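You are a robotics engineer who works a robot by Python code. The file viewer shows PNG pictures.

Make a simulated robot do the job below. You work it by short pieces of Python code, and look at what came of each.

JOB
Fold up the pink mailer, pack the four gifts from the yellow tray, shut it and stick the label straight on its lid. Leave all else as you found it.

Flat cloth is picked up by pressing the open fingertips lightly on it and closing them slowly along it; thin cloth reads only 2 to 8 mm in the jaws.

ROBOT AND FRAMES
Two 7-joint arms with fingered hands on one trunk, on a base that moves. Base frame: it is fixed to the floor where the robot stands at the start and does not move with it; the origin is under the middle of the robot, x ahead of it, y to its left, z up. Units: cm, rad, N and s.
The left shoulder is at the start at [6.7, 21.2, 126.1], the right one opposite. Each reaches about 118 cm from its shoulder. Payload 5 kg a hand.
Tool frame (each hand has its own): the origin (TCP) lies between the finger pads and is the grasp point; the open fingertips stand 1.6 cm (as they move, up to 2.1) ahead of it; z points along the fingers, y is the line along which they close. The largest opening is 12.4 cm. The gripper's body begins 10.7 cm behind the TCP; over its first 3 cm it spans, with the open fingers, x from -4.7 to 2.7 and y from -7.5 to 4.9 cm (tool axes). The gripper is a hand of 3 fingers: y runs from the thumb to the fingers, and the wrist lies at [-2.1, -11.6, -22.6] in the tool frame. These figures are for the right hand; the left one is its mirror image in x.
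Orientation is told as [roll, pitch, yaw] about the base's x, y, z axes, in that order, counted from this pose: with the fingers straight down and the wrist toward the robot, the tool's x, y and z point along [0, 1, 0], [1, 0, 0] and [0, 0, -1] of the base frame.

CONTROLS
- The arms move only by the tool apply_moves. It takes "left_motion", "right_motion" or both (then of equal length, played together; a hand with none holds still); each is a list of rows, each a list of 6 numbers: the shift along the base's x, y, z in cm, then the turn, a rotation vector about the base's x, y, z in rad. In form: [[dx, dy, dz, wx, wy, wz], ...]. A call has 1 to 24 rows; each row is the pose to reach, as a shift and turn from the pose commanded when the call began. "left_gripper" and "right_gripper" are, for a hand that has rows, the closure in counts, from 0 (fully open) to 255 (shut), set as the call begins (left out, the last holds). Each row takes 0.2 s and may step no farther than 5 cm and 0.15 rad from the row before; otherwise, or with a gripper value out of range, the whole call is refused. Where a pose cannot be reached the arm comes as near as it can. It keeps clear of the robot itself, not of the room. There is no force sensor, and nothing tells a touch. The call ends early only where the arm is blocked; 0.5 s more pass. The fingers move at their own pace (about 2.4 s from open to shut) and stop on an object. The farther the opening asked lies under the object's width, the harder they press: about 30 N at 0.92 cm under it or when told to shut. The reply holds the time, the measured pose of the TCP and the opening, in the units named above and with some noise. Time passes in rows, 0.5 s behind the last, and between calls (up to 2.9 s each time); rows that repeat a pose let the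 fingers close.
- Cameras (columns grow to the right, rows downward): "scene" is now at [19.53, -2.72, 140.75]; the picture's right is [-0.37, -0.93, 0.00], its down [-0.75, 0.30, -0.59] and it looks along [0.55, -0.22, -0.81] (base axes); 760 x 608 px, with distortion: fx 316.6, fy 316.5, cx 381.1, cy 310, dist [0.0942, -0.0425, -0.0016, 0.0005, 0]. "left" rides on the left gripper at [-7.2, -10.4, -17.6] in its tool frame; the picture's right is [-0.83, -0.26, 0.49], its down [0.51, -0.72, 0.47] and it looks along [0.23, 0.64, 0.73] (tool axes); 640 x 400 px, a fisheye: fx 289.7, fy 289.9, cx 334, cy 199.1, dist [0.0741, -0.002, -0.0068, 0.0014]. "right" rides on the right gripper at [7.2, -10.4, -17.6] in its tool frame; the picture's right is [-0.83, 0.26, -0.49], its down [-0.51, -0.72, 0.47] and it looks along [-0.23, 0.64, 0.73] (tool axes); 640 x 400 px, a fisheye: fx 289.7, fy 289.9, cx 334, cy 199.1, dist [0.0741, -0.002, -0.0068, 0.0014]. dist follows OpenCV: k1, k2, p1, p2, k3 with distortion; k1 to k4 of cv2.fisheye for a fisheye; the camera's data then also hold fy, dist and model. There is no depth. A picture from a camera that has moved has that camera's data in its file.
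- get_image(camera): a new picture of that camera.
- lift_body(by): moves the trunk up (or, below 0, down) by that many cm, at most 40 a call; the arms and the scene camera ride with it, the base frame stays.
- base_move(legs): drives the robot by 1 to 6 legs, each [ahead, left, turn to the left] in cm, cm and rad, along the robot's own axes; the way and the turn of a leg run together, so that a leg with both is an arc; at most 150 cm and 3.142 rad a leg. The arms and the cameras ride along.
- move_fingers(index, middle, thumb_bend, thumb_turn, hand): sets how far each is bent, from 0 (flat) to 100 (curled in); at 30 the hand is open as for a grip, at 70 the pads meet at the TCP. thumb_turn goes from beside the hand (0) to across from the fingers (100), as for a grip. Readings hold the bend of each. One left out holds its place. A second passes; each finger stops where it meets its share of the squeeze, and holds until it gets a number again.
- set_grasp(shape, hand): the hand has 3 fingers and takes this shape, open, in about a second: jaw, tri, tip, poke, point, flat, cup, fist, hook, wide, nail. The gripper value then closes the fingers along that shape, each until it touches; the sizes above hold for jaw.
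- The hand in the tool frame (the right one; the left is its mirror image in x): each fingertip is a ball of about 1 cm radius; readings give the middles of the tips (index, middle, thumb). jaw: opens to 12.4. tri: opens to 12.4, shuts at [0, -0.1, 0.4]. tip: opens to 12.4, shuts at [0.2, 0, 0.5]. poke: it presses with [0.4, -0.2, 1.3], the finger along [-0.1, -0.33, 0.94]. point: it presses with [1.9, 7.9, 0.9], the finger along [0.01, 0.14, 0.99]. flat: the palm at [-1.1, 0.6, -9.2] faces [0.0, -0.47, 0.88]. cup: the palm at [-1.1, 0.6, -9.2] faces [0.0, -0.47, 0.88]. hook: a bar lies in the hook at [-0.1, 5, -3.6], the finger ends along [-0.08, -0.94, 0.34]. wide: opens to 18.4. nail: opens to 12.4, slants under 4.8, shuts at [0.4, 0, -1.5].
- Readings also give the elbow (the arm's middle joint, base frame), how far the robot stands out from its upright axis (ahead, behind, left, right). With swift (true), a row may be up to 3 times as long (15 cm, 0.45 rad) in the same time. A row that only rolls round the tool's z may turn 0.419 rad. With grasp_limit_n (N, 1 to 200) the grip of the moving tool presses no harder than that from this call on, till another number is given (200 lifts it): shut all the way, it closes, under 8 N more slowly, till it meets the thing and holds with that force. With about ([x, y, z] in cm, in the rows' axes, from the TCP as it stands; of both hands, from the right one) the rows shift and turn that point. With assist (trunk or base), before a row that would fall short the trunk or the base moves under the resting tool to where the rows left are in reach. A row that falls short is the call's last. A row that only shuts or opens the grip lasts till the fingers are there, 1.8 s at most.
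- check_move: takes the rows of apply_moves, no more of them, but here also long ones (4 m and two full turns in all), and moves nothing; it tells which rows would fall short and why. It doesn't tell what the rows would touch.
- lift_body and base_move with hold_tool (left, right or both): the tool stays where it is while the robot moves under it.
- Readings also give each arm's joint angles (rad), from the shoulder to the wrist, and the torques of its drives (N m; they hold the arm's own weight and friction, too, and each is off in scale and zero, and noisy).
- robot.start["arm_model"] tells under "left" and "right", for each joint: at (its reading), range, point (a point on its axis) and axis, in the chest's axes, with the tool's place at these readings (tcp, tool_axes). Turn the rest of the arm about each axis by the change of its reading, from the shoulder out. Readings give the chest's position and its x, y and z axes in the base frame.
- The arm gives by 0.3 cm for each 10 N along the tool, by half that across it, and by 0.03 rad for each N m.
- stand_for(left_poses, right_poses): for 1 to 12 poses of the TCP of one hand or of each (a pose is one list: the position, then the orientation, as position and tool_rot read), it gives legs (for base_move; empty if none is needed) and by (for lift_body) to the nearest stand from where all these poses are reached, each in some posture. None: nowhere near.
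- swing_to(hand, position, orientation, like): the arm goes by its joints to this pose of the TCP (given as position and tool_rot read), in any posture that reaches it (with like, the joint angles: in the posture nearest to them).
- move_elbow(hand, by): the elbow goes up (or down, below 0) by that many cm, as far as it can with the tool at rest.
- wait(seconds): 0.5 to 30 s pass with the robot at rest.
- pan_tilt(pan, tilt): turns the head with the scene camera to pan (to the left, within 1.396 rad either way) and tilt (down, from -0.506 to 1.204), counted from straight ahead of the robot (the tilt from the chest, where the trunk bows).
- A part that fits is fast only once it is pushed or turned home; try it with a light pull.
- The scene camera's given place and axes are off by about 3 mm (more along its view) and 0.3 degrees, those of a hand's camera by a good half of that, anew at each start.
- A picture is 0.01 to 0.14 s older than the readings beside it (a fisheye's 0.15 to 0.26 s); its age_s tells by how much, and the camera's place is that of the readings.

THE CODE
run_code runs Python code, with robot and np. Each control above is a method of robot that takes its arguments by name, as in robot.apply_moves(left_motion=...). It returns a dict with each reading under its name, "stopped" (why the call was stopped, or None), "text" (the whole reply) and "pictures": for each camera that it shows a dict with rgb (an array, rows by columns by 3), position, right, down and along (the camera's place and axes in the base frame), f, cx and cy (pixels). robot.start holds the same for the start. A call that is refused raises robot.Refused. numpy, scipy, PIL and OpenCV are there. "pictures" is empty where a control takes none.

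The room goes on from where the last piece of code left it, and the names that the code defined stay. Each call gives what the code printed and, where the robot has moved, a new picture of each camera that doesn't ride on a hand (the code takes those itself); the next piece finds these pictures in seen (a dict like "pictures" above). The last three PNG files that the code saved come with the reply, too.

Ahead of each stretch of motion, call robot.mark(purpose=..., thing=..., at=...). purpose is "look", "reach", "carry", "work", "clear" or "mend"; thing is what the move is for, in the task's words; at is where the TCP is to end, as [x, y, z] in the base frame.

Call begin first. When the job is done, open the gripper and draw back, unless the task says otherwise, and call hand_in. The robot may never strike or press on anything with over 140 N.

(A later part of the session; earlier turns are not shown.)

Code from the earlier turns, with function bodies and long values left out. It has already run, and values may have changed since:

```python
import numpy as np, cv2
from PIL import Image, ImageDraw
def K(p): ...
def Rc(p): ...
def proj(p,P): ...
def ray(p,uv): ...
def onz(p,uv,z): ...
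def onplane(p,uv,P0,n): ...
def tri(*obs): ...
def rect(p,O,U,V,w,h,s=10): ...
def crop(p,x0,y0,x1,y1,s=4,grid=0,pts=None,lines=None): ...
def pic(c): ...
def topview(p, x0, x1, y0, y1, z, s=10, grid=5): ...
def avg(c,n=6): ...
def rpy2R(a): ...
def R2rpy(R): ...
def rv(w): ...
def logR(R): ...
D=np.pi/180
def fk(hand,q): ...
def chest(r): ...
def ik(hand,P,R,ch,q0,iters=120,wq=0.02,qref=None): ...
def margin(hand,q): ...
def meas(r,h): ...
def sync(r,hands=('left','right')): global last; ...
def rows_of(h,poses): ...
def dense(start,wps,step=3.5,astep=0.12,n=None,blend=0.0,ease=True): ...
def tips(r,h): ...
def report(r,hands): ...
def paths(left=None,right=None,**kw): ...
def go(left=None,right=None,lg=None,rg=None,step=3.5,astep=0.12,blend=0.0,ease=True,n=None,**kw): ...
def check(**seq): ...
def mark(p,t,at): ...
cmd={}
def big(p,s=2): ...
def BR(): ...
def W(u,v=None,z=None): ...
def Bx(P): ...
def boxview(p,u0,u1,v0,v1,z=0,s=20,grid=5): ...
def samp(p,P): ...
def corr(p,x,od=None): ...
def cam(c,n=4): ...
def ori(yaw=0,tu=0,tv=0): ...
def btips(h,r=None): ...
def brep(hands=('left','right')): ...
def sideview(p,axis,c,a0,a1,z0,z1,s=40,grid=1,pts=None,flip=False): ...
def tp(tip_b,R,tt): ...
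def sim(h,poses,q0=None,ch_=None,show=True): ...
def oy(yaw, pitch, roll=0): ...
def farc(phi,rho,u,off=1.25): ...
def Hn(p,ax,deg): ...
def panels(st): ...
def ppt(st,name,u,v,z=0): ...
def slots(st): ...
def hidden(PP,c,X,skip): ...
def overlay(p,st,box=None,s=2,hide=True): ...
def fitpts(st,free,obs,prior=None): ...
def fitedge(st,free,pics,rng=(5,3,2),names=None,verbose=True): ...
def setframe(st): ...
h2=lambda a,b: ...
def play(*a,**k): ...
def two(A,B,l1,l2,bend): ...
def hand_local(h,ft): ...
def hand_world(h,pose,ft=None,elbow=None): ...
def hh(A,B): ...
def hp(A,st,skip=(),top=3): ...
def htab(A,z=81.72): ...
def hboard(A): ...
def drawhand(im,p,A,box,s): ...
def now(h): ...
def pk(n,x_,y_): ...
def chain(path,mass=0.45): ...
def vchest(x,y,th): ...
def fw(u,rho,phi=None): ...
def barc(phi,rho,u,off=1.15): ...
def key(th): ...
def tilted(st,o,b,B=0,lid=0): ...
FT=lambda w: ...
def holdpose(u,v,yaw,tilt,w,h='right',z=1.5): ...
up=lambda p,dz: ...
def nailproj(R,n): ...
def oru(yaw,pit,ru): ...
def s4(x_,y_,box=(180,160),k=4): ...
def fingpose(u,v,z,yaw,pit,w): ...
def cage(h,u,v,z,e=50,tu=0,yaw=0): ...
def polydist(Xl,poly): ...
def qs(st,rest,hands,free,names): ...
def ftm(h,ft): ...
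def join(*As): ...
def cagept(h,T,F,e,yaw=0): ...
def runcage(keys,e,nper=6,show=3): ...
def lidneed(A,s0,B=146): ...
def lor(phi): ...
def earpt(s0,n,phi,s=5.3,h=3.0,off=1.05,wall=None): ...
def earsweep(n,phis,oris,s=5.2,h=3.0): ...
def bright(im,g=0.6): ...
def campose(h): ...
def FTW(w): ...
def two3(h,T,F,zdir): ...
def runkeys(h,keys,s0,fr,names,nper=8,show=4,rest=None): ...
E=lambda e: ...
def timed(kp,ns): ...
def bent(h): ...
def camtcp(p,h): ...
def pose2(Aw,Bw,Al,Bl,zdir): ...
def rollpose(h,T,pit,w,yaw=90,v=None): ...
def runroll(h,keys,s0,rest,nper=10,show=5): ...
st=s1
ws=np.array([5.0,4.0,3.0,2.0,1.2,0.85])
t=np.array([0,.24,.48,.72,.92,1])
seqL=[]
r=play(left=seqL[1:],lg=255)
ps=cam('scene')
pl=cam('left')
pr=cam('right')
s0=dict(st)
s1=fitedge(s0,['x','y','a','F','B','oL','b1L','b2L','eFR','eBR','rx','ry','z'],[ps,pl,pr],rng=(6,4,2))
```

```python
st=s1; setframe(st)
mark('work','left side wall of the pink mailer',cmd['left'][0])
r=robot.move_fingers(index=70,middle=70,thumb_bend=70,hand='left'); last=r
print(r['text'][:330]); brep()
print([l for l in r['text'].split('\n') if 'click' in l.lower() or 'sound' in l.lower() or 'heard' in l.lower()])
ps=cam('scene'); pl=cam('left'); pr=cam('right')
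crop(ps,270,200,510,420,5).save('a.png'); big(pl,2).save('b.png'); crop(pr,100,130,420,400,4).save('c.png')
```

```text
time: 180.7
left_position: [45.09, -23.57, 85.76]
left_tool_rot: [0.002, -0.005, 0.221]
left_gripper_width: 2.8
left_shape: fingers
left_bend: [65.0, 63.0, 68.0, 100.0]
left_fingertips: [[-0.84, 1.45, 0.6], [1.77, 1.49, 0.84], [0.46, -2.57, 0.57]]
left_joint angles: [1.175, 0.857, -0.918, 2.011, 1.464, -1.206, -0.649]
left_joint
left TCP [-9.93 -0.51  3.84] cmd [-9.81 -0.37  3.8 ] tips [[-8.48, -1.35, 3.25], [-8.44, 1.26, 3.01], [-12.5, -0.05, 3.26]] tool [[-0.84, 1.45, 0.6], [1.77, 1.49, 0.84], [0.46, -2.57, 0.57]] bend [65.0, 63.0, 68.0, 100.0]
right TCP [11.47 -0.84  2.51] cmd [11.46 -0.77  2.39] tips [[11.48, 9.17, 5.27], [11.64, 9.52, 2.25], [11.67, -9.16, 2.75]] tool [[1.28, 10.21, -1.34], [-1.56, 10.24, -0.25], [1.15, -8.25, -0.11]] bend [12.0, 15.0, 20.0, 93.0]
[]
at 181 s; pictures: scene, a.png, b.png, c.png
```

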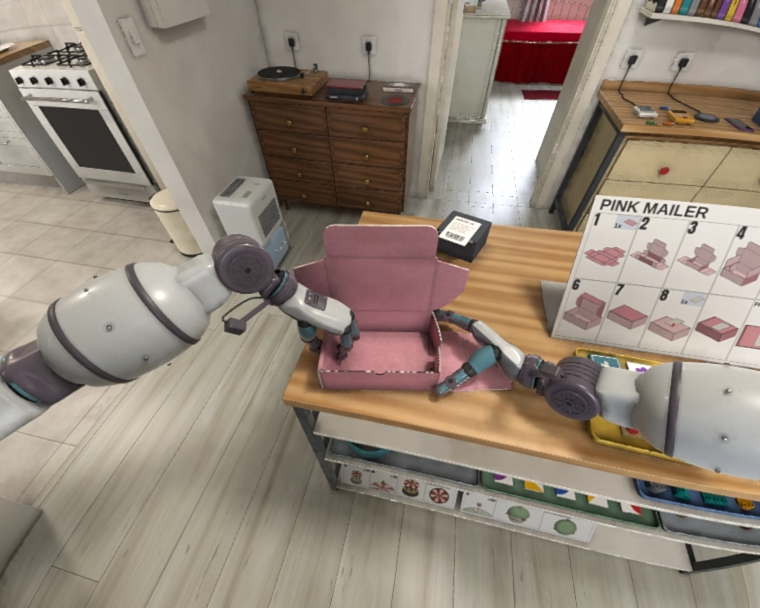

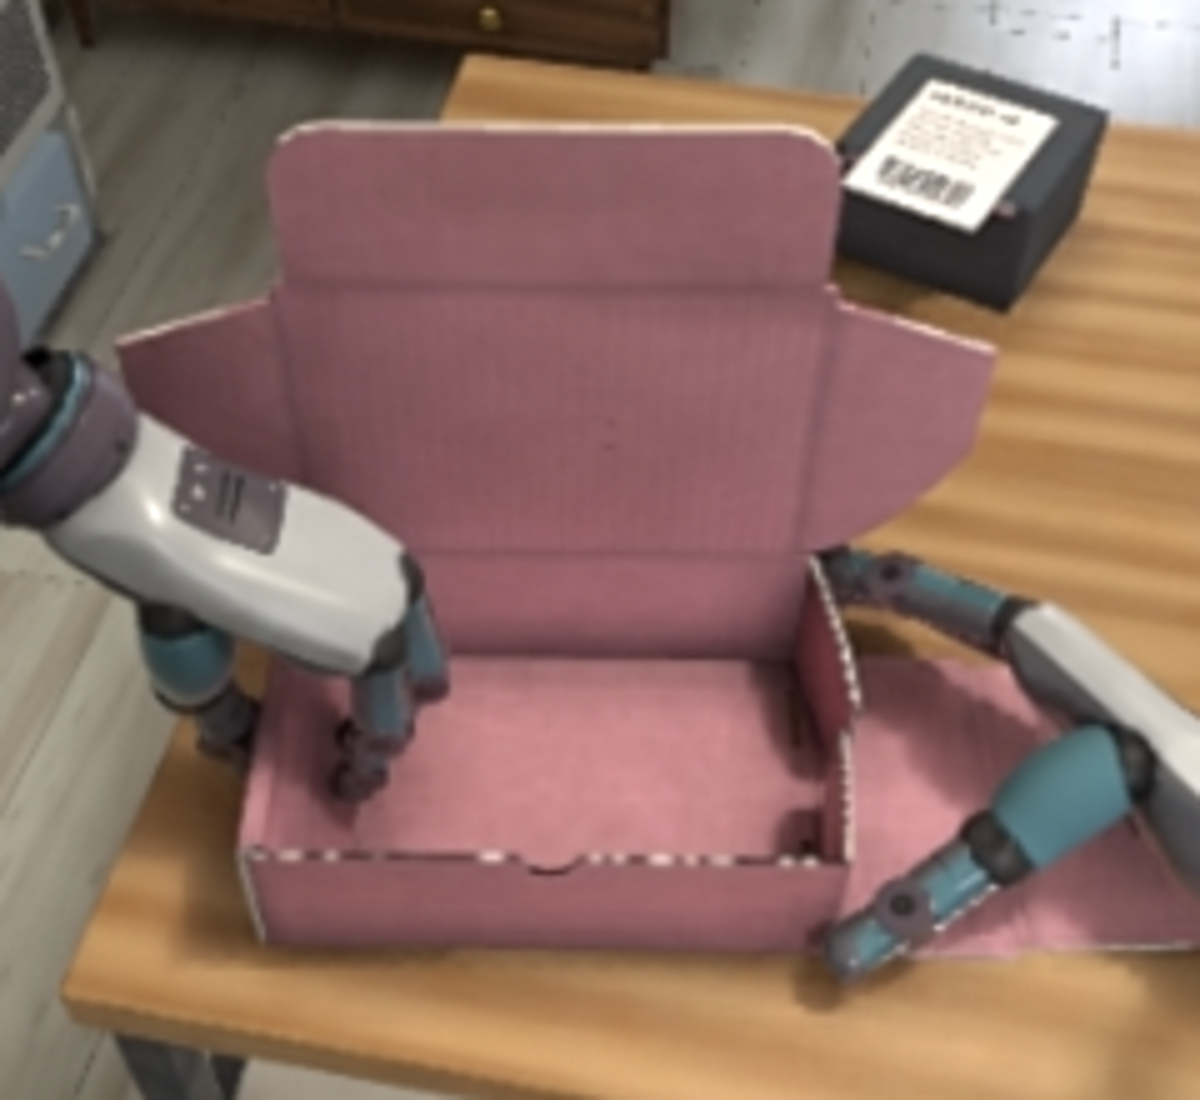

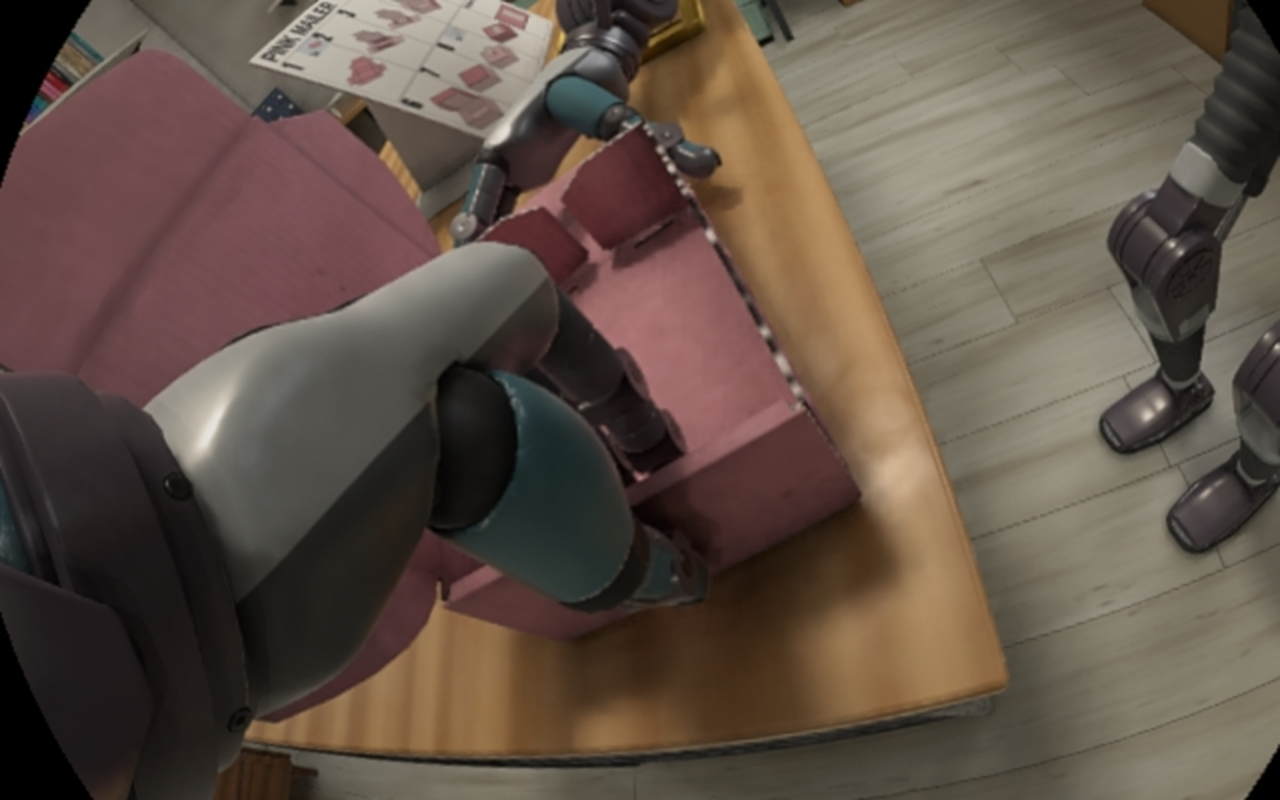

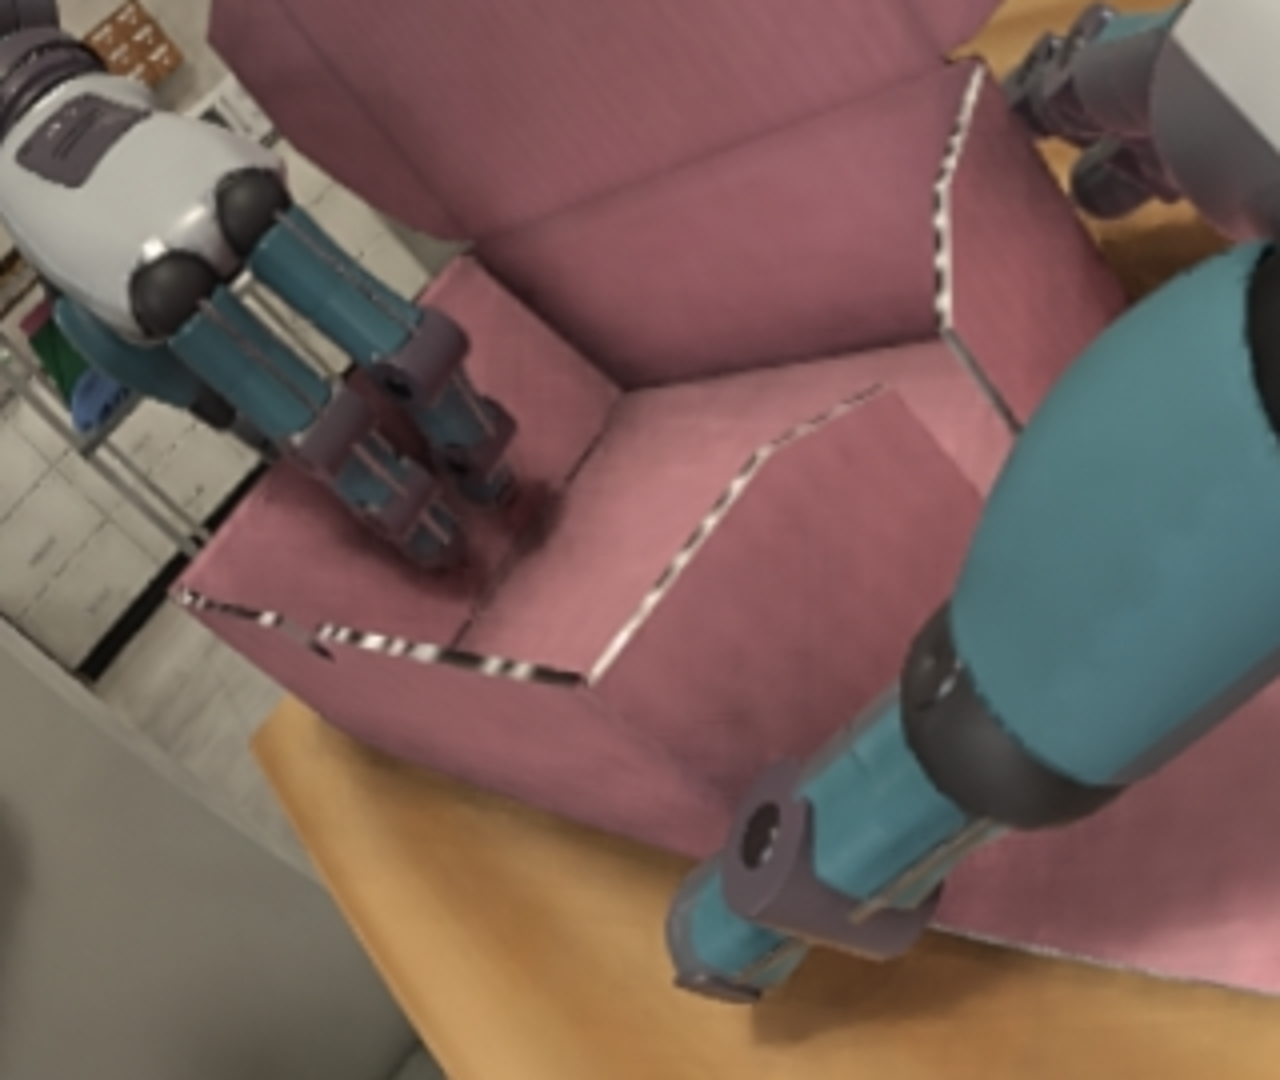

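```python
s0=dict(st); s0['b2L']=92; s0['b1L']=72; s0['a']=11
s1=fitedge(s0,['x','y','a','F','B','oL','b1L','b2L','eFR','eBR','rx','ry','z'],[ps,pl,pr],rng=(6,4,2))
overlay(ps,s1,(300,300,400,400),10).save('a.png'); overlay(pl,s1,(280,160,460,340),6).save('b.png'); overlay(pr,s1,(130,180,290,320),8).save('c.png')
print(bent('left'))
print(r['text'][330:])
```

```text
x=54.81(0.02) y=-20.85(0.02) a=11.51(0.07) F=90.70(0.32) B=88.01(0.14) oL=89.77(0.29) b1L=71.69(5.67) b2L=90.61(5.51) eFR=86.69(0.76) eBR=78.33(0.55) rx=1.04(0.15) ry=0.44(0.08) z=81.91(0.02) | n 1085 med 0.42
[[-8.5, -1.4, 3.2], [-8.3, 1.1, 3.0], [-12.6, -0.1, 3.3]]
 torques: [34.06, 17.76, 17.59, 6.3, 0.75, 0.61, 0.13]
left_elbow: [6.18, -58.48, 102.28]
right_position: [66.05, -19.22, 84.43]
right_tool_rot: [1.146, -0.103, 1.859]
right_gripper_width: 16.93
right_shape: fingers
right_bend: [12.0, 15.0, 20.0, 93.0]
right_fingertips: [[1.28, 10.21, -1.34], [-1.56, 10.24, -0.25], [1.15, -8.25, -0.11]]
right_joint angles: [1.333, 1.171, -1.611, 2.012, 1.19, 0.199, 1.047]
right_joint torques: [32.08, 12.97, 11.6, 4.94, -0.33, 1.54, -0.29]
right_elbow: [124.54, -42.79, 111.82]
trunk travel left (down, up): [-45.3, 11.1]
robot x, y, heading: [66.38, -77.92, 1.765]
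stands out: [69.5, 26.0, 64.8, 72.1]
chest position: [65.53, -73.18, 126.82]
chest axes: [[-0.1747, 0.886, -0.4296], [-0.9811, -0.1934, 0.0001], [-0.083, 0.4215, 0.903]]
head pan, tilt: [0.0, 0.852]
at 181 s; pictures: scene, a.png, b.png, c.png
```

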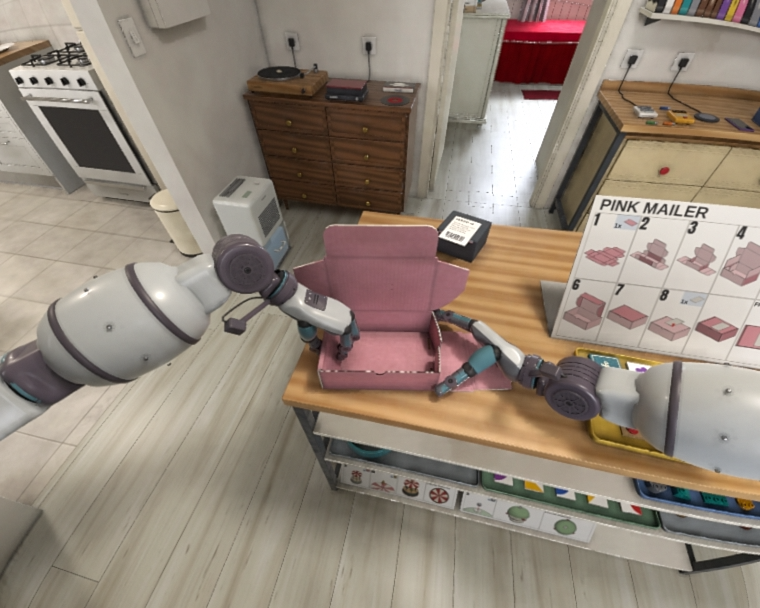

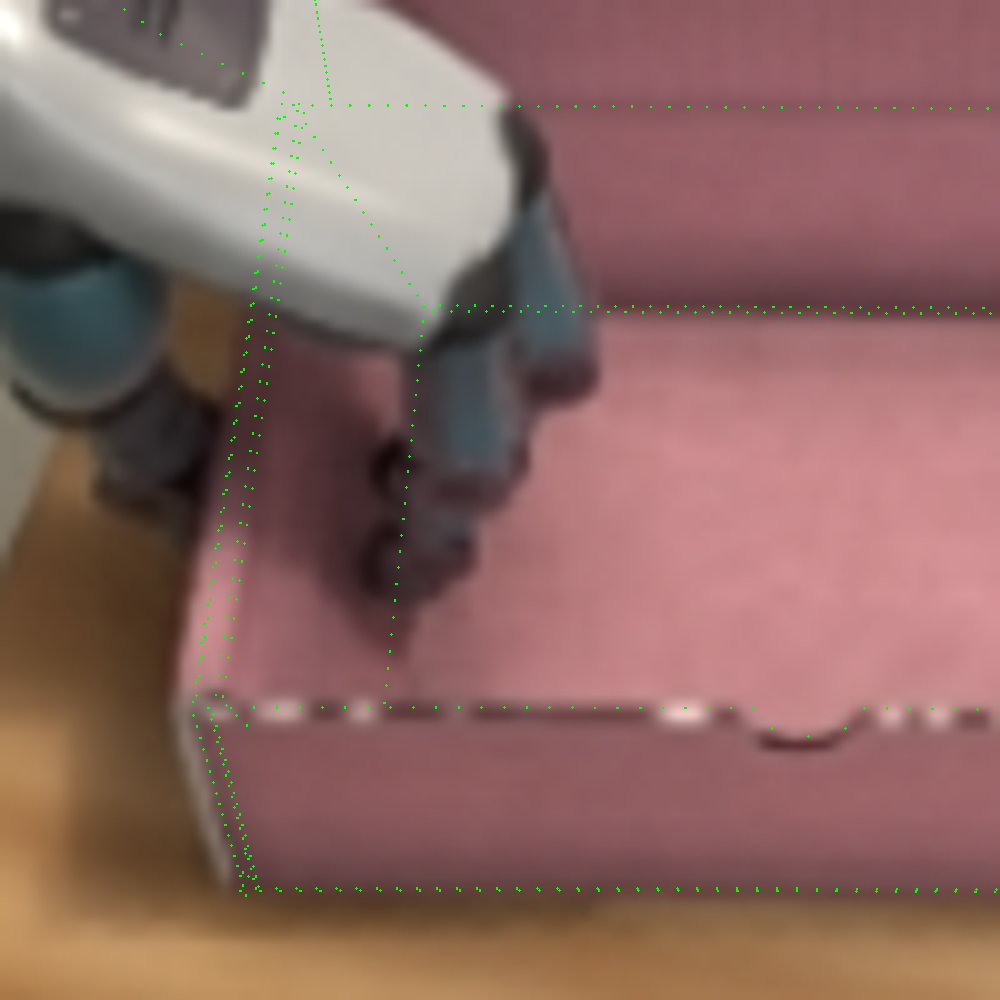

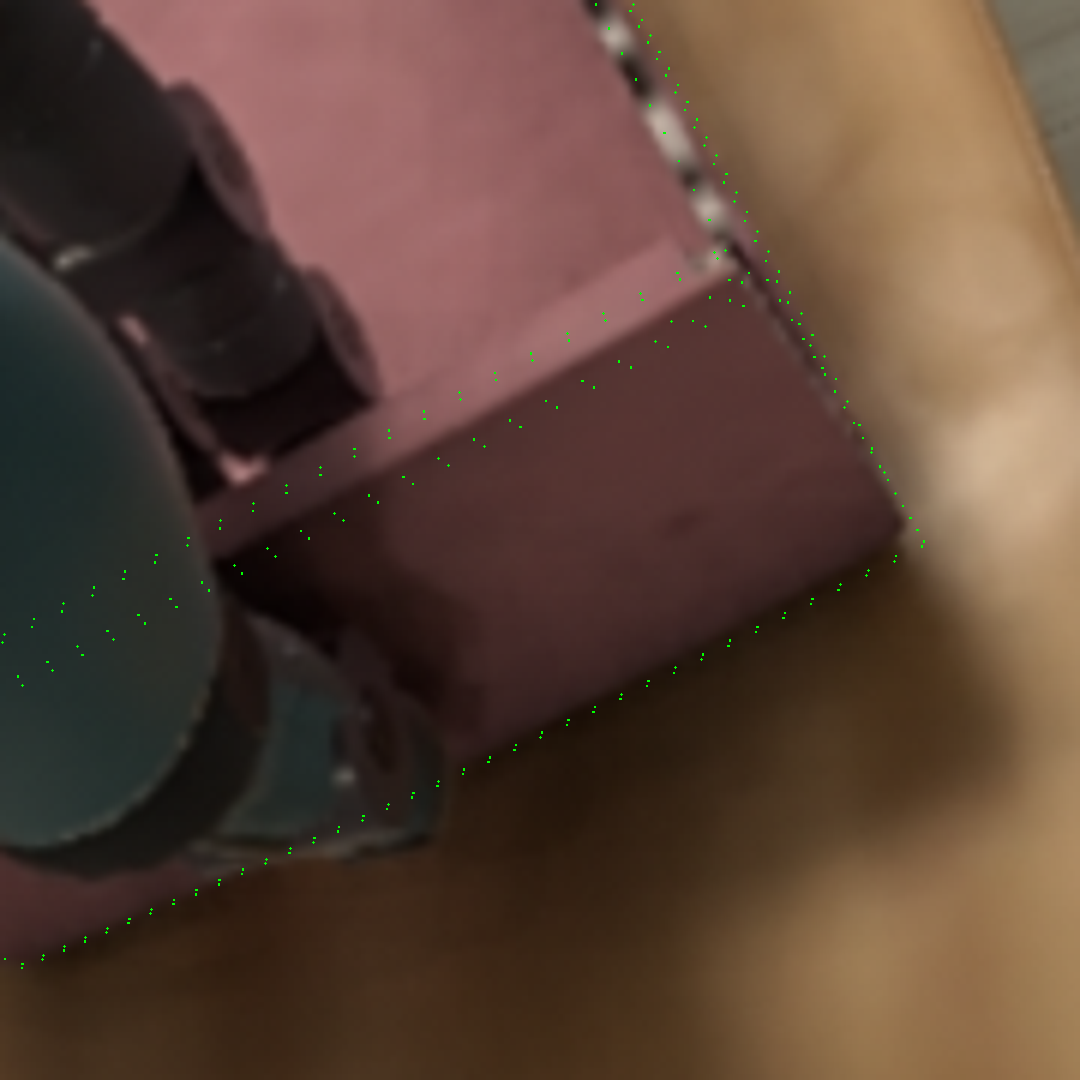

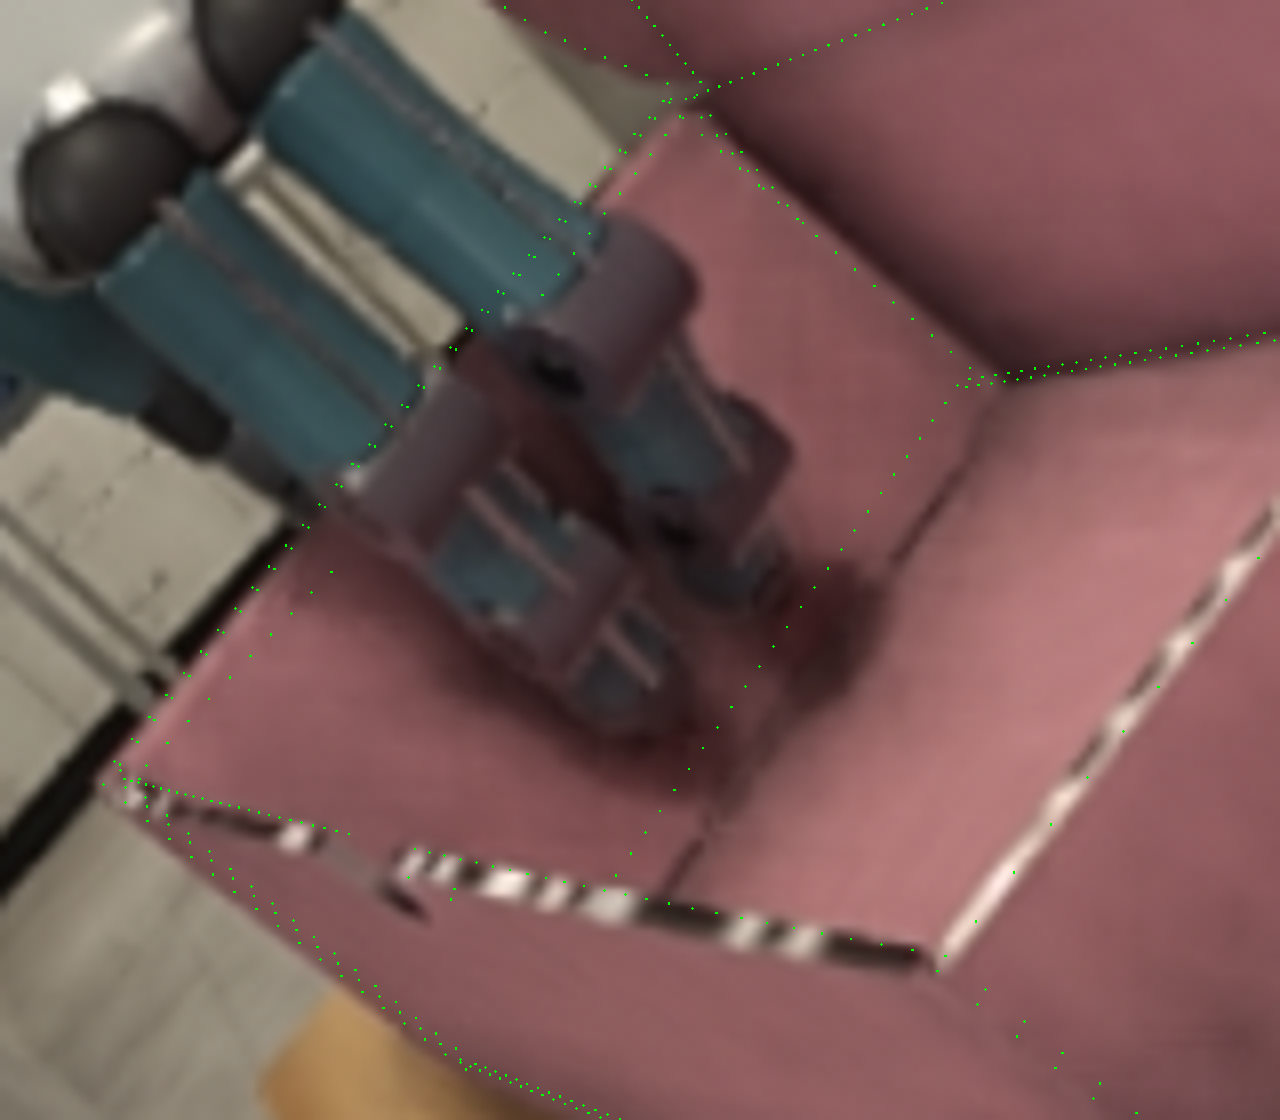

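```python
st=s1; setframe(st)
P0,R0=cmd['left']; Tt=P0+R0@np.array([0,-2.0,0.4])
ax=BR()@np.array([0,-1,0.])
def rock(p,c,ax,deg,sh=(0,0,0)):
    Q=rv(np.array(ax)*deg*D); return (c+Q@(p[0]-c)+np.array(sh,float),Q@p[1])
seq=[rock(cmd['left'],Tt,ax,d) for d in (3,6,9,11)]
print([Bx(seq[-1][0]+seq[-1][1]@np.array(f)).round(2) for f in last['left_fingertips']])
mark('work','left side wall of the pink mailer',seq[-1][0])
r=play(left=seq); brep(('left',))
print([l for l in r['text'].split('\n') if not l.startswith(('left','right'))])
ps=cam('scene'); pl=cam('left'); pr=cam('right')
crop(ps,270,200,510,420,5).save('a.png'); big(pl,2).save('b.png'); crop(pr,100,130,420,400,4).save('c.png')
```

```text
[array([-8.51, -1.4 ,  3.86]), array([-8.47,  1.21,  3.63]), array([-12.48,  -0.17,   3.12])]
left P [ 45.1  -23.59  86.13] rpy [ -0.4 -11.1  12.7] err [ 0.03 -0.16  0.04] [-0.2 -0.1  0.1] w 2.17 elb [  5. -62. 102.] marg 0.53
left TCP [-10.06  -0.75   4.21] cmd [-10.06  -0.58   4.17] tips [[-7.81, -1.45, 3.71], [-7.88, 0.95, 3.61], [-11.27, -0.48, 3.47]] tool [[-0.74, 2.1, 0.93], [1.66, 2.06, 1.0], [0.3, -1.32, 0.49]] bend [58.0, 59.0, 70.0, 100.0]
['time: 182.0', 'trunk travel left (down, up): [-45.3, 11.1]', 'robot x, y, heading: [66.37, -77.93, 1.765]', 'stands out: [69.6, 26.0, 66.5, 72.1]', 'chest position: [65.51, -73.2, 126.86]', 'chest axes: [[-0.1748, 0.8863, -0.4289], [-0.9811, -0.1935, 0.0], [-0.083, 0.4208, 0.9033]]', 'head pan, tilt: [0.0, 0.852]']
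at 182 s; pictures: scene, a.png, b.png, c.png
```

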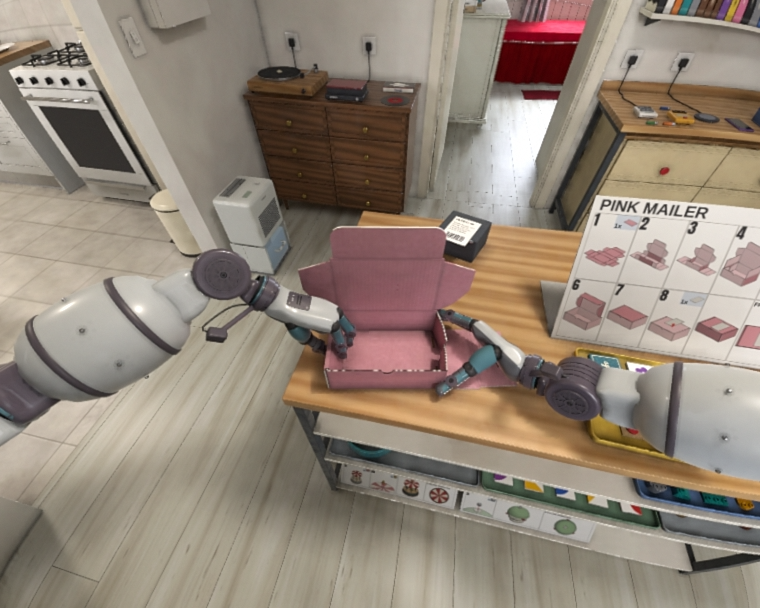

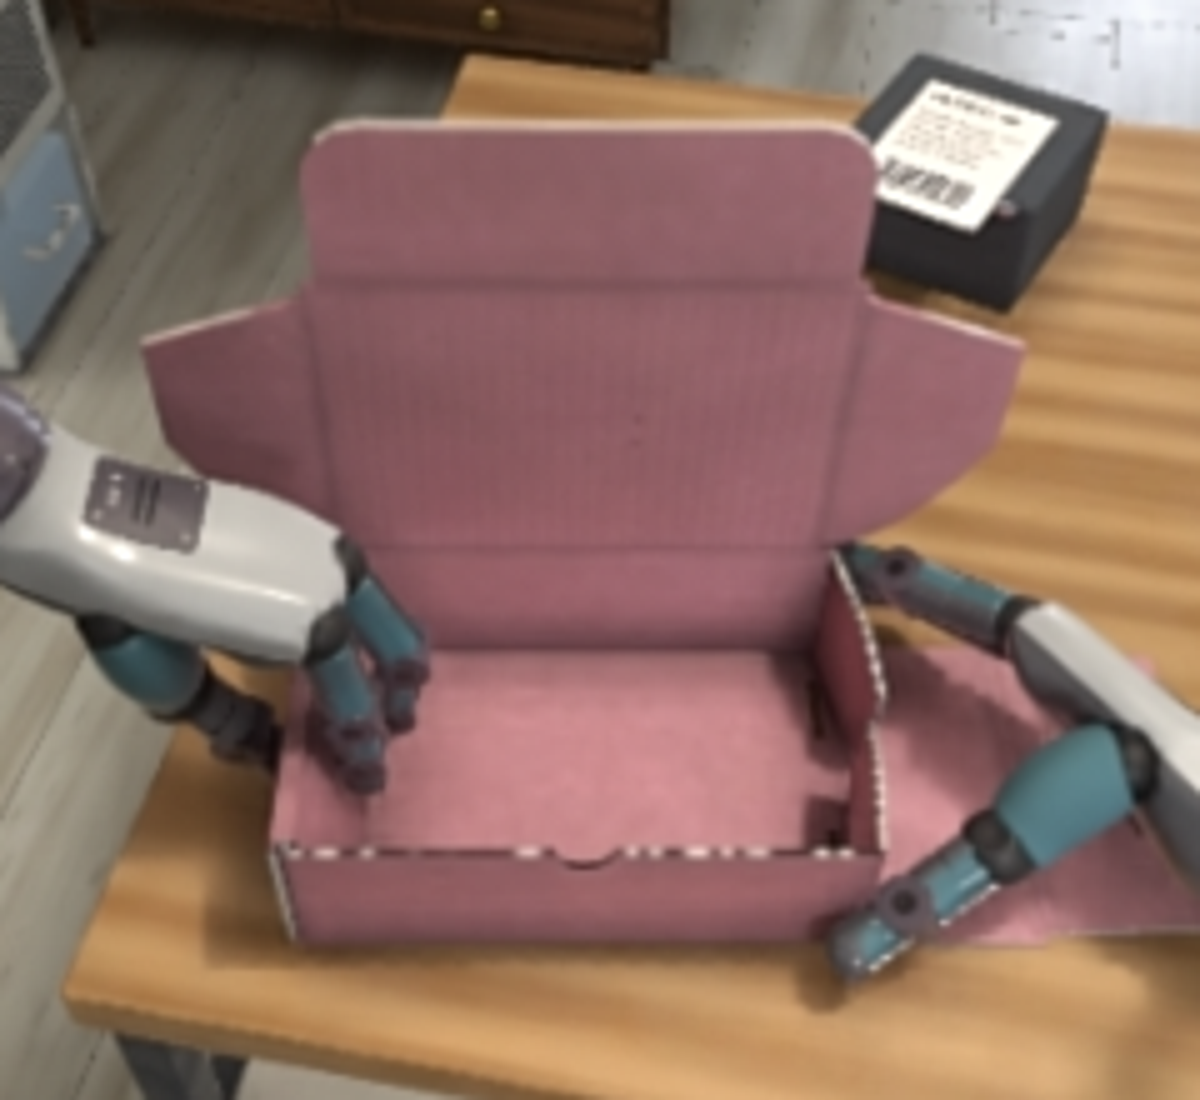

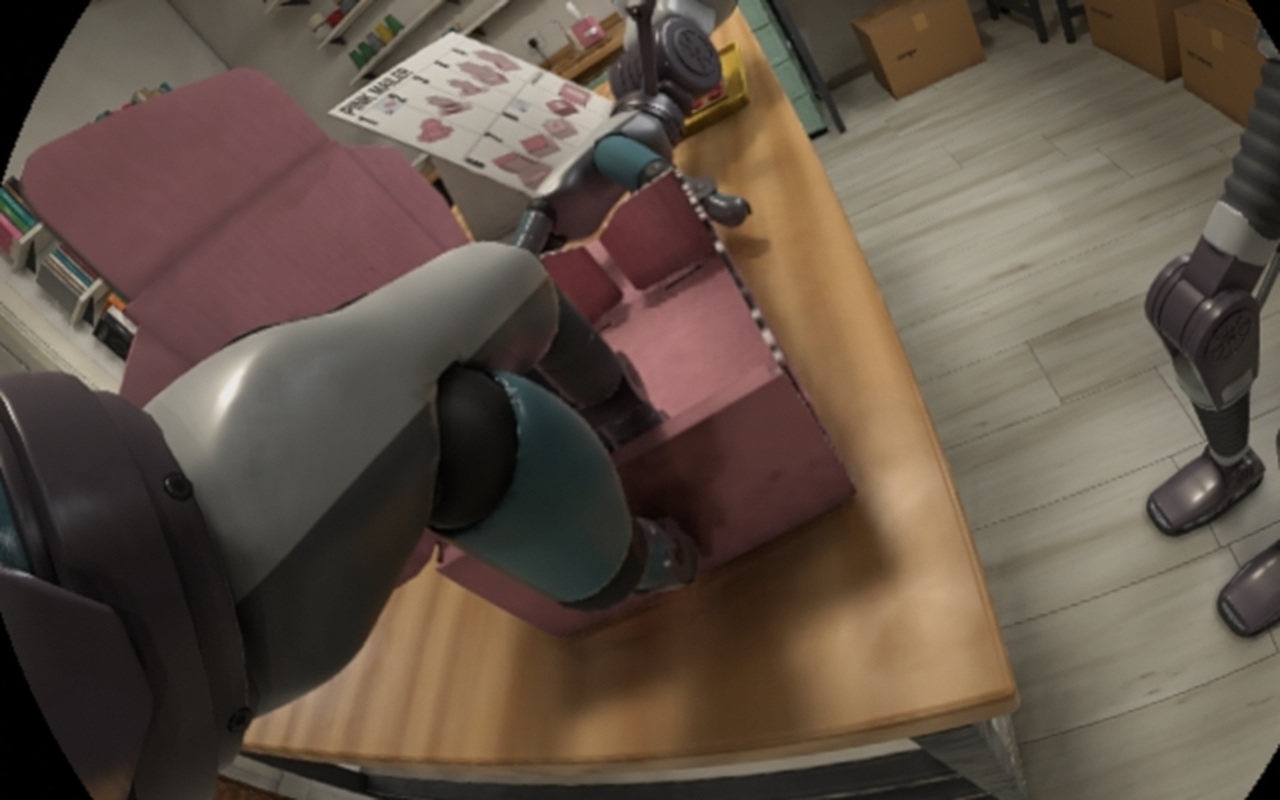

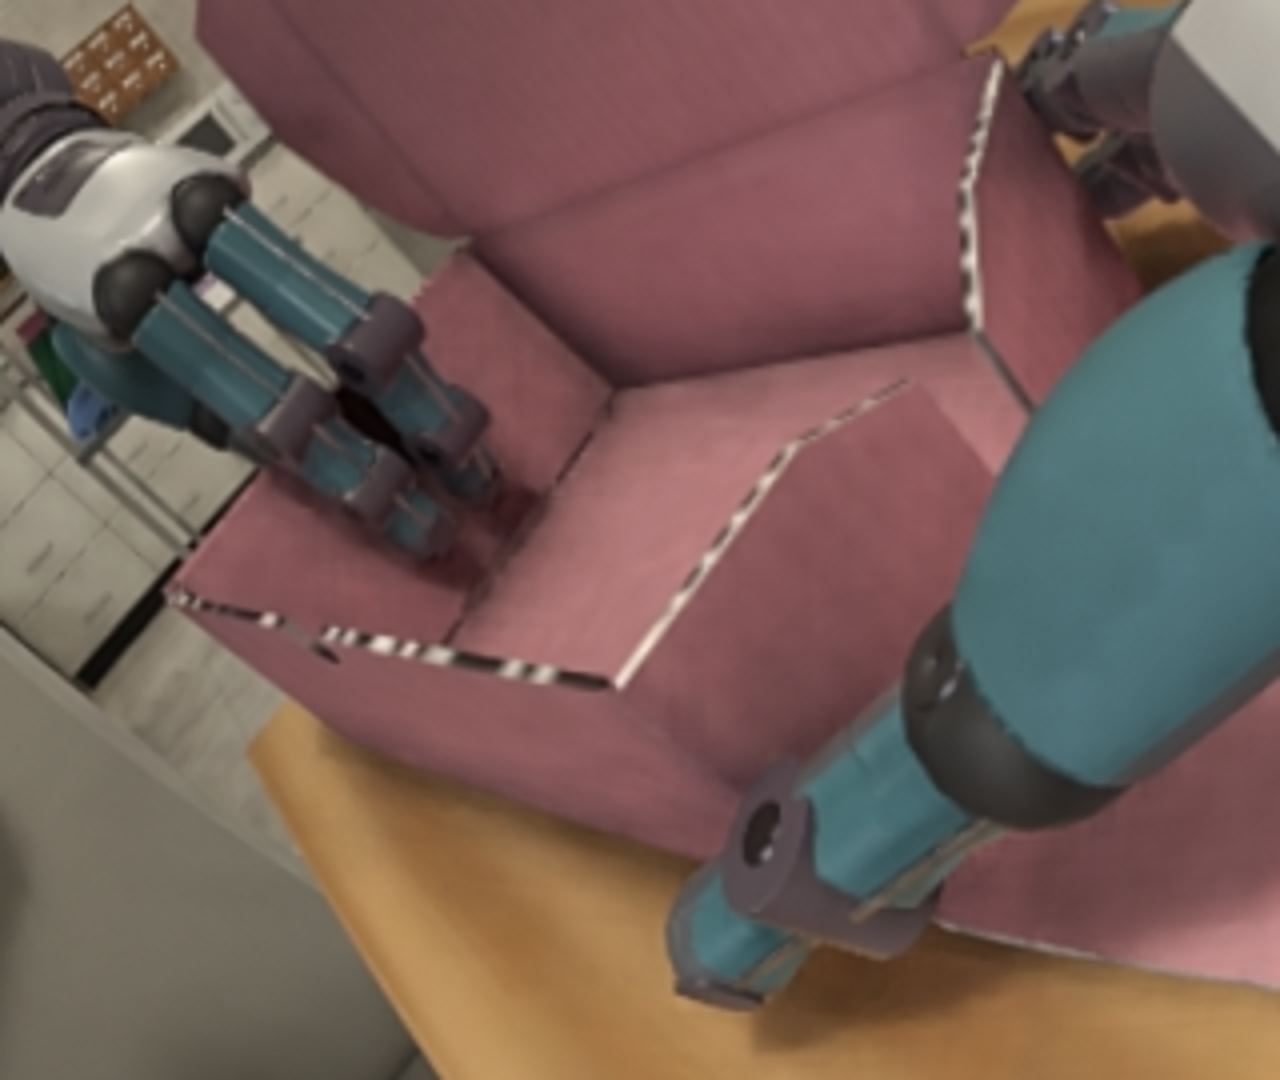

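```python
s0=dict(st); s0['b2L']=100; s0['b1L']=70; s0['a']=12; s0['x']+=1.2; s0['y']+=.3
s1=fitedge(s0,['x','y','a','F','B','oL','b1L','b2L','eFR','eBR','rx','ry','z'],[ps,pl,pr],rng=(6,4,2))
overlay(ps,s1,(300,300,400,400),10).save('a.png'); bright(crop(pl,280,160,460,340,6)).save('b.png'); overlay(pr,s1,(130,180,290,320),8).save('c.png')
st=s1; setframe(st)
print(bent('left')); brep()
for uv in [(100+612/4,130+388/4),(100+590/4,130+435/4),(100+557/4,130+482/4),(100+450/4,130+640/4),(100+465/4,130+605/4)]:
    print(Bx(onz(pr,np.array(uv)-.5,st['z'])).round(2))
```

```text
x=55.69(0.02) y=-20.50(0.02) a=11.89(0.06) F=90.69(0.31) B=88.91(0.13) oL=88.93(0.28) b1L=77.83(4.46) b2L=86.39(4.41) eFR=86.44(0.56) eBR=77.74(0.55) rx=1.35(0.13) ry=0.85(0.07) z=82.21(0.02) | n 1113 med 0.42
[[-8.9, -1.6, 3.9], [-8.8, 0.8, 3.7], [-12.4, -0.6, 3.6]]
left TCP [-11.    -0.84   4.21] cmd [-10.99  -0.67   4.17] tips [[-8.75, -1.56, 3.71], [-8.8, 0.84, 3.61], [-12.2, -0.56, 3.47]] tool [[-0.74, 2.1, 0.93], [1.66, 2.06, 1.0], [0.3, -1.32, 0.49]] bend [58.0, 59.0, 70.0, 100.0]
right TCP [10.49 -0.78  2.57] cmd [10.39 -0.81  2.39] tips [[10.68, 9.48, 5.39], [10.6, 9.57, 2.28], [10.71, -9.18, 2.9]] tool [[1.24, 10.45, -1.59], [-1.56, 10.24, -0.25], [1.22, -8.31, -0.12]] bend [11.0, 15.0, 21.0, 93.0]
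[-11.06   7.83   0.29]
[-10.16   5.41   0.29]
[-10.12   3.23   0.29]
[-9.86 -3.38  0.29]
[-10.47  -2.03   0.29]
at 182 s; pictures: scene, a.png, b.png, c.png
```

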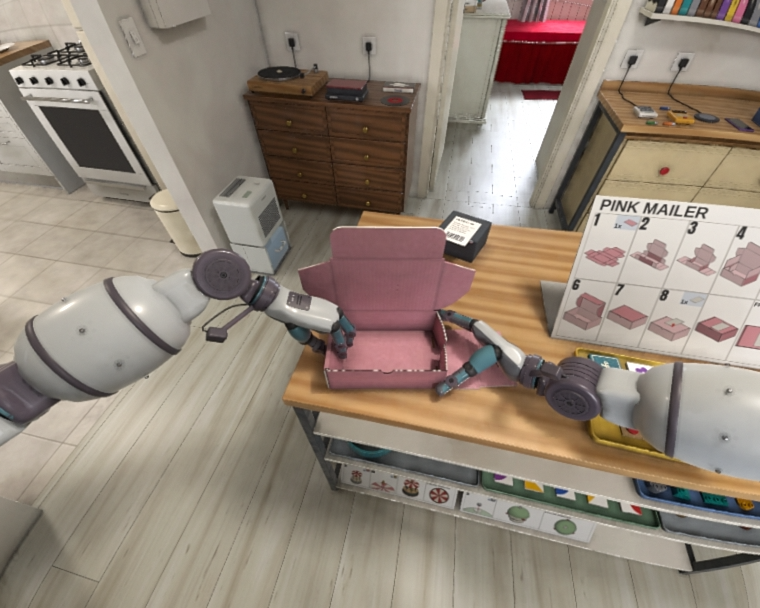

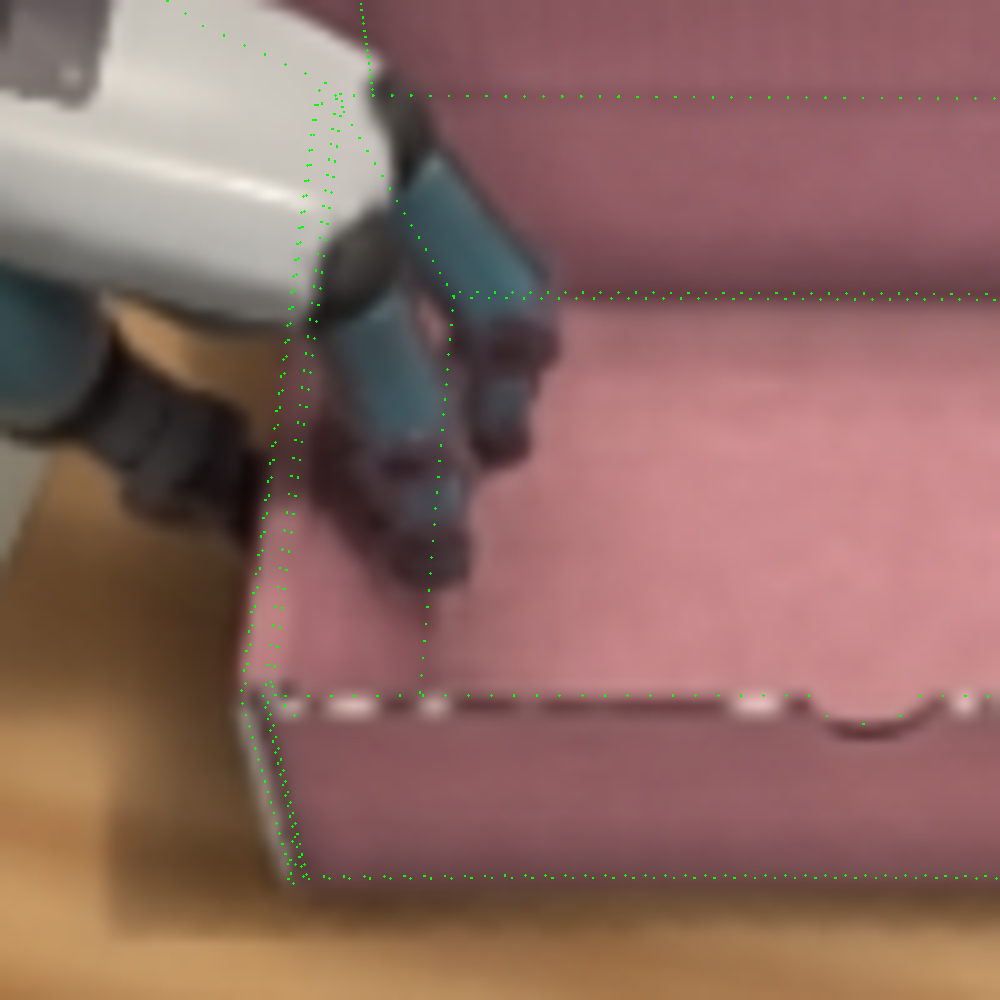

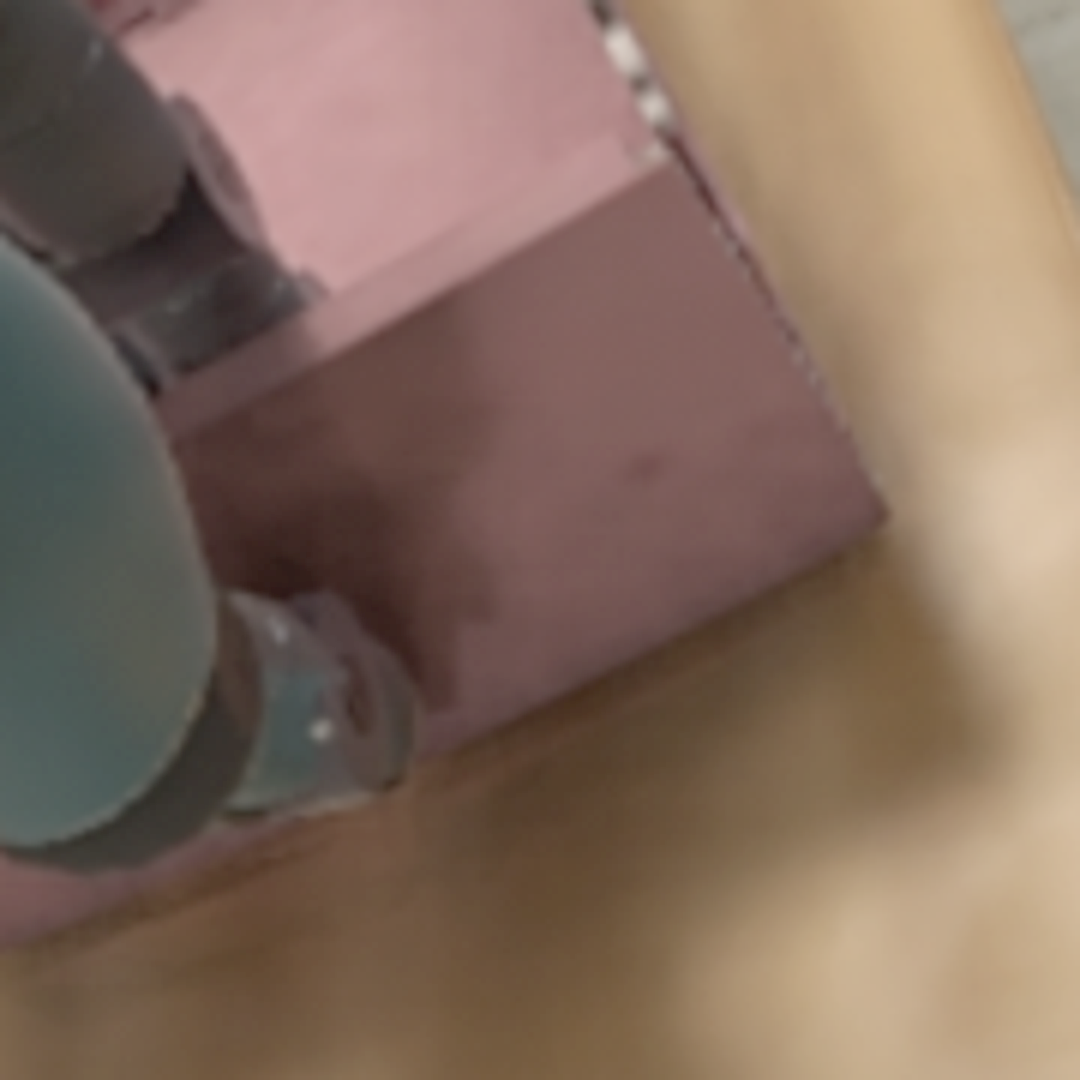

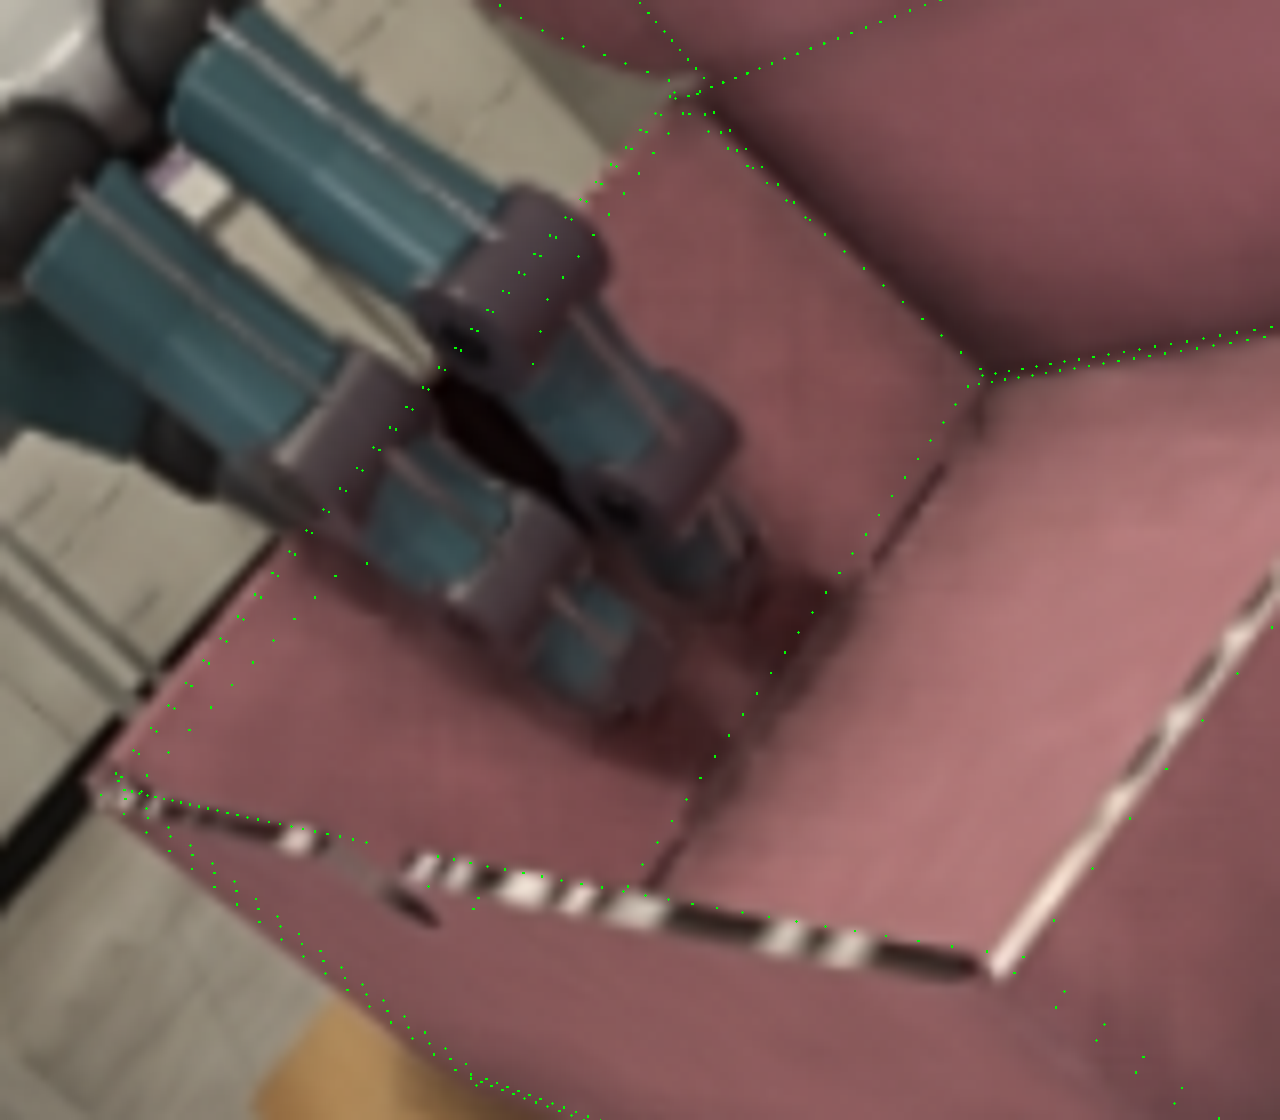

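```python
ps=cam('scene',10); pl=cam('left',10); pr=cam('right',10)
fr=['x','y','z','a','rx','ry']
sl=fitedge(st,fr+['oL'],[pl],rng=(5,3,2),names=['base','F','oL','brL','eFR','lid','tuck','dR'])
sr=fitedge(st,fr+['b2L'],[pr],rng=(5,3,2))
ss=fitedge(st,fr+['b2L'],[ps],rng=(3,2))
for s_ in (sl,sr,ss):
    T=np.linalg.inv(panels(s_)['base'][0]); print((tips(last,'left')@T[:3,:3].T+T[:3,3]).round(2).tolist())
def stretch(im):
    a=np.asarray(im).astype(np.float32); g=a.mean(2); lo,hi=np.percentile(g,[3,97]); return Image.fromarray(np.clip((g-lo)/(hi-lo)*255,0,255).astype(np.uint8))
stretch(crop(ps,322,325,362,375,20)).save('a.png'); overlay(pl,sl,(280,160,460,340),6).save('b.png'); stretch(crop(pr,195,215,270,300,14)).save('c.png')
```

```text
x=56.01(0.06) y=-19.83(0.04) z=82.10(0.04) a=10.71(0.16) rx=1.98(0.15) ry=1.27(0.14) oL=86.76(0.77) | n 206 med 0.22
x=55.70(0.04) y=-20.60(0.02) z=82.26(0.03) a=11.87(0.08) rx=1.65(0.13) ry=0.77(0.13) b2L=81.59(4.79) | n 397 med 0.33
x=55.76(0.02) y=-20.23(0.04) z=81.74(0.05) a=11.58(0.13) rx=2.35(0.15) ry=0.42(0.13) b2L=84.63(1.08) | n 512 med 0.38
[[-9.24, -2.22, 3.4], [-9.34, 0.17, 3.22], [-12.7, -1.3, 3.06]]
[[-8.78, -1.36, 3.29], [-8.84, 1.03, 3.12], [-12.23, -0.38, 2.98]]
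[[-8.89, -1.69, 3.9], [-8.96, 0.7, 3.71], [-12.35, -0.73, 3.6]]
at 182 s; pictures: a.png, b.png, c.png
```

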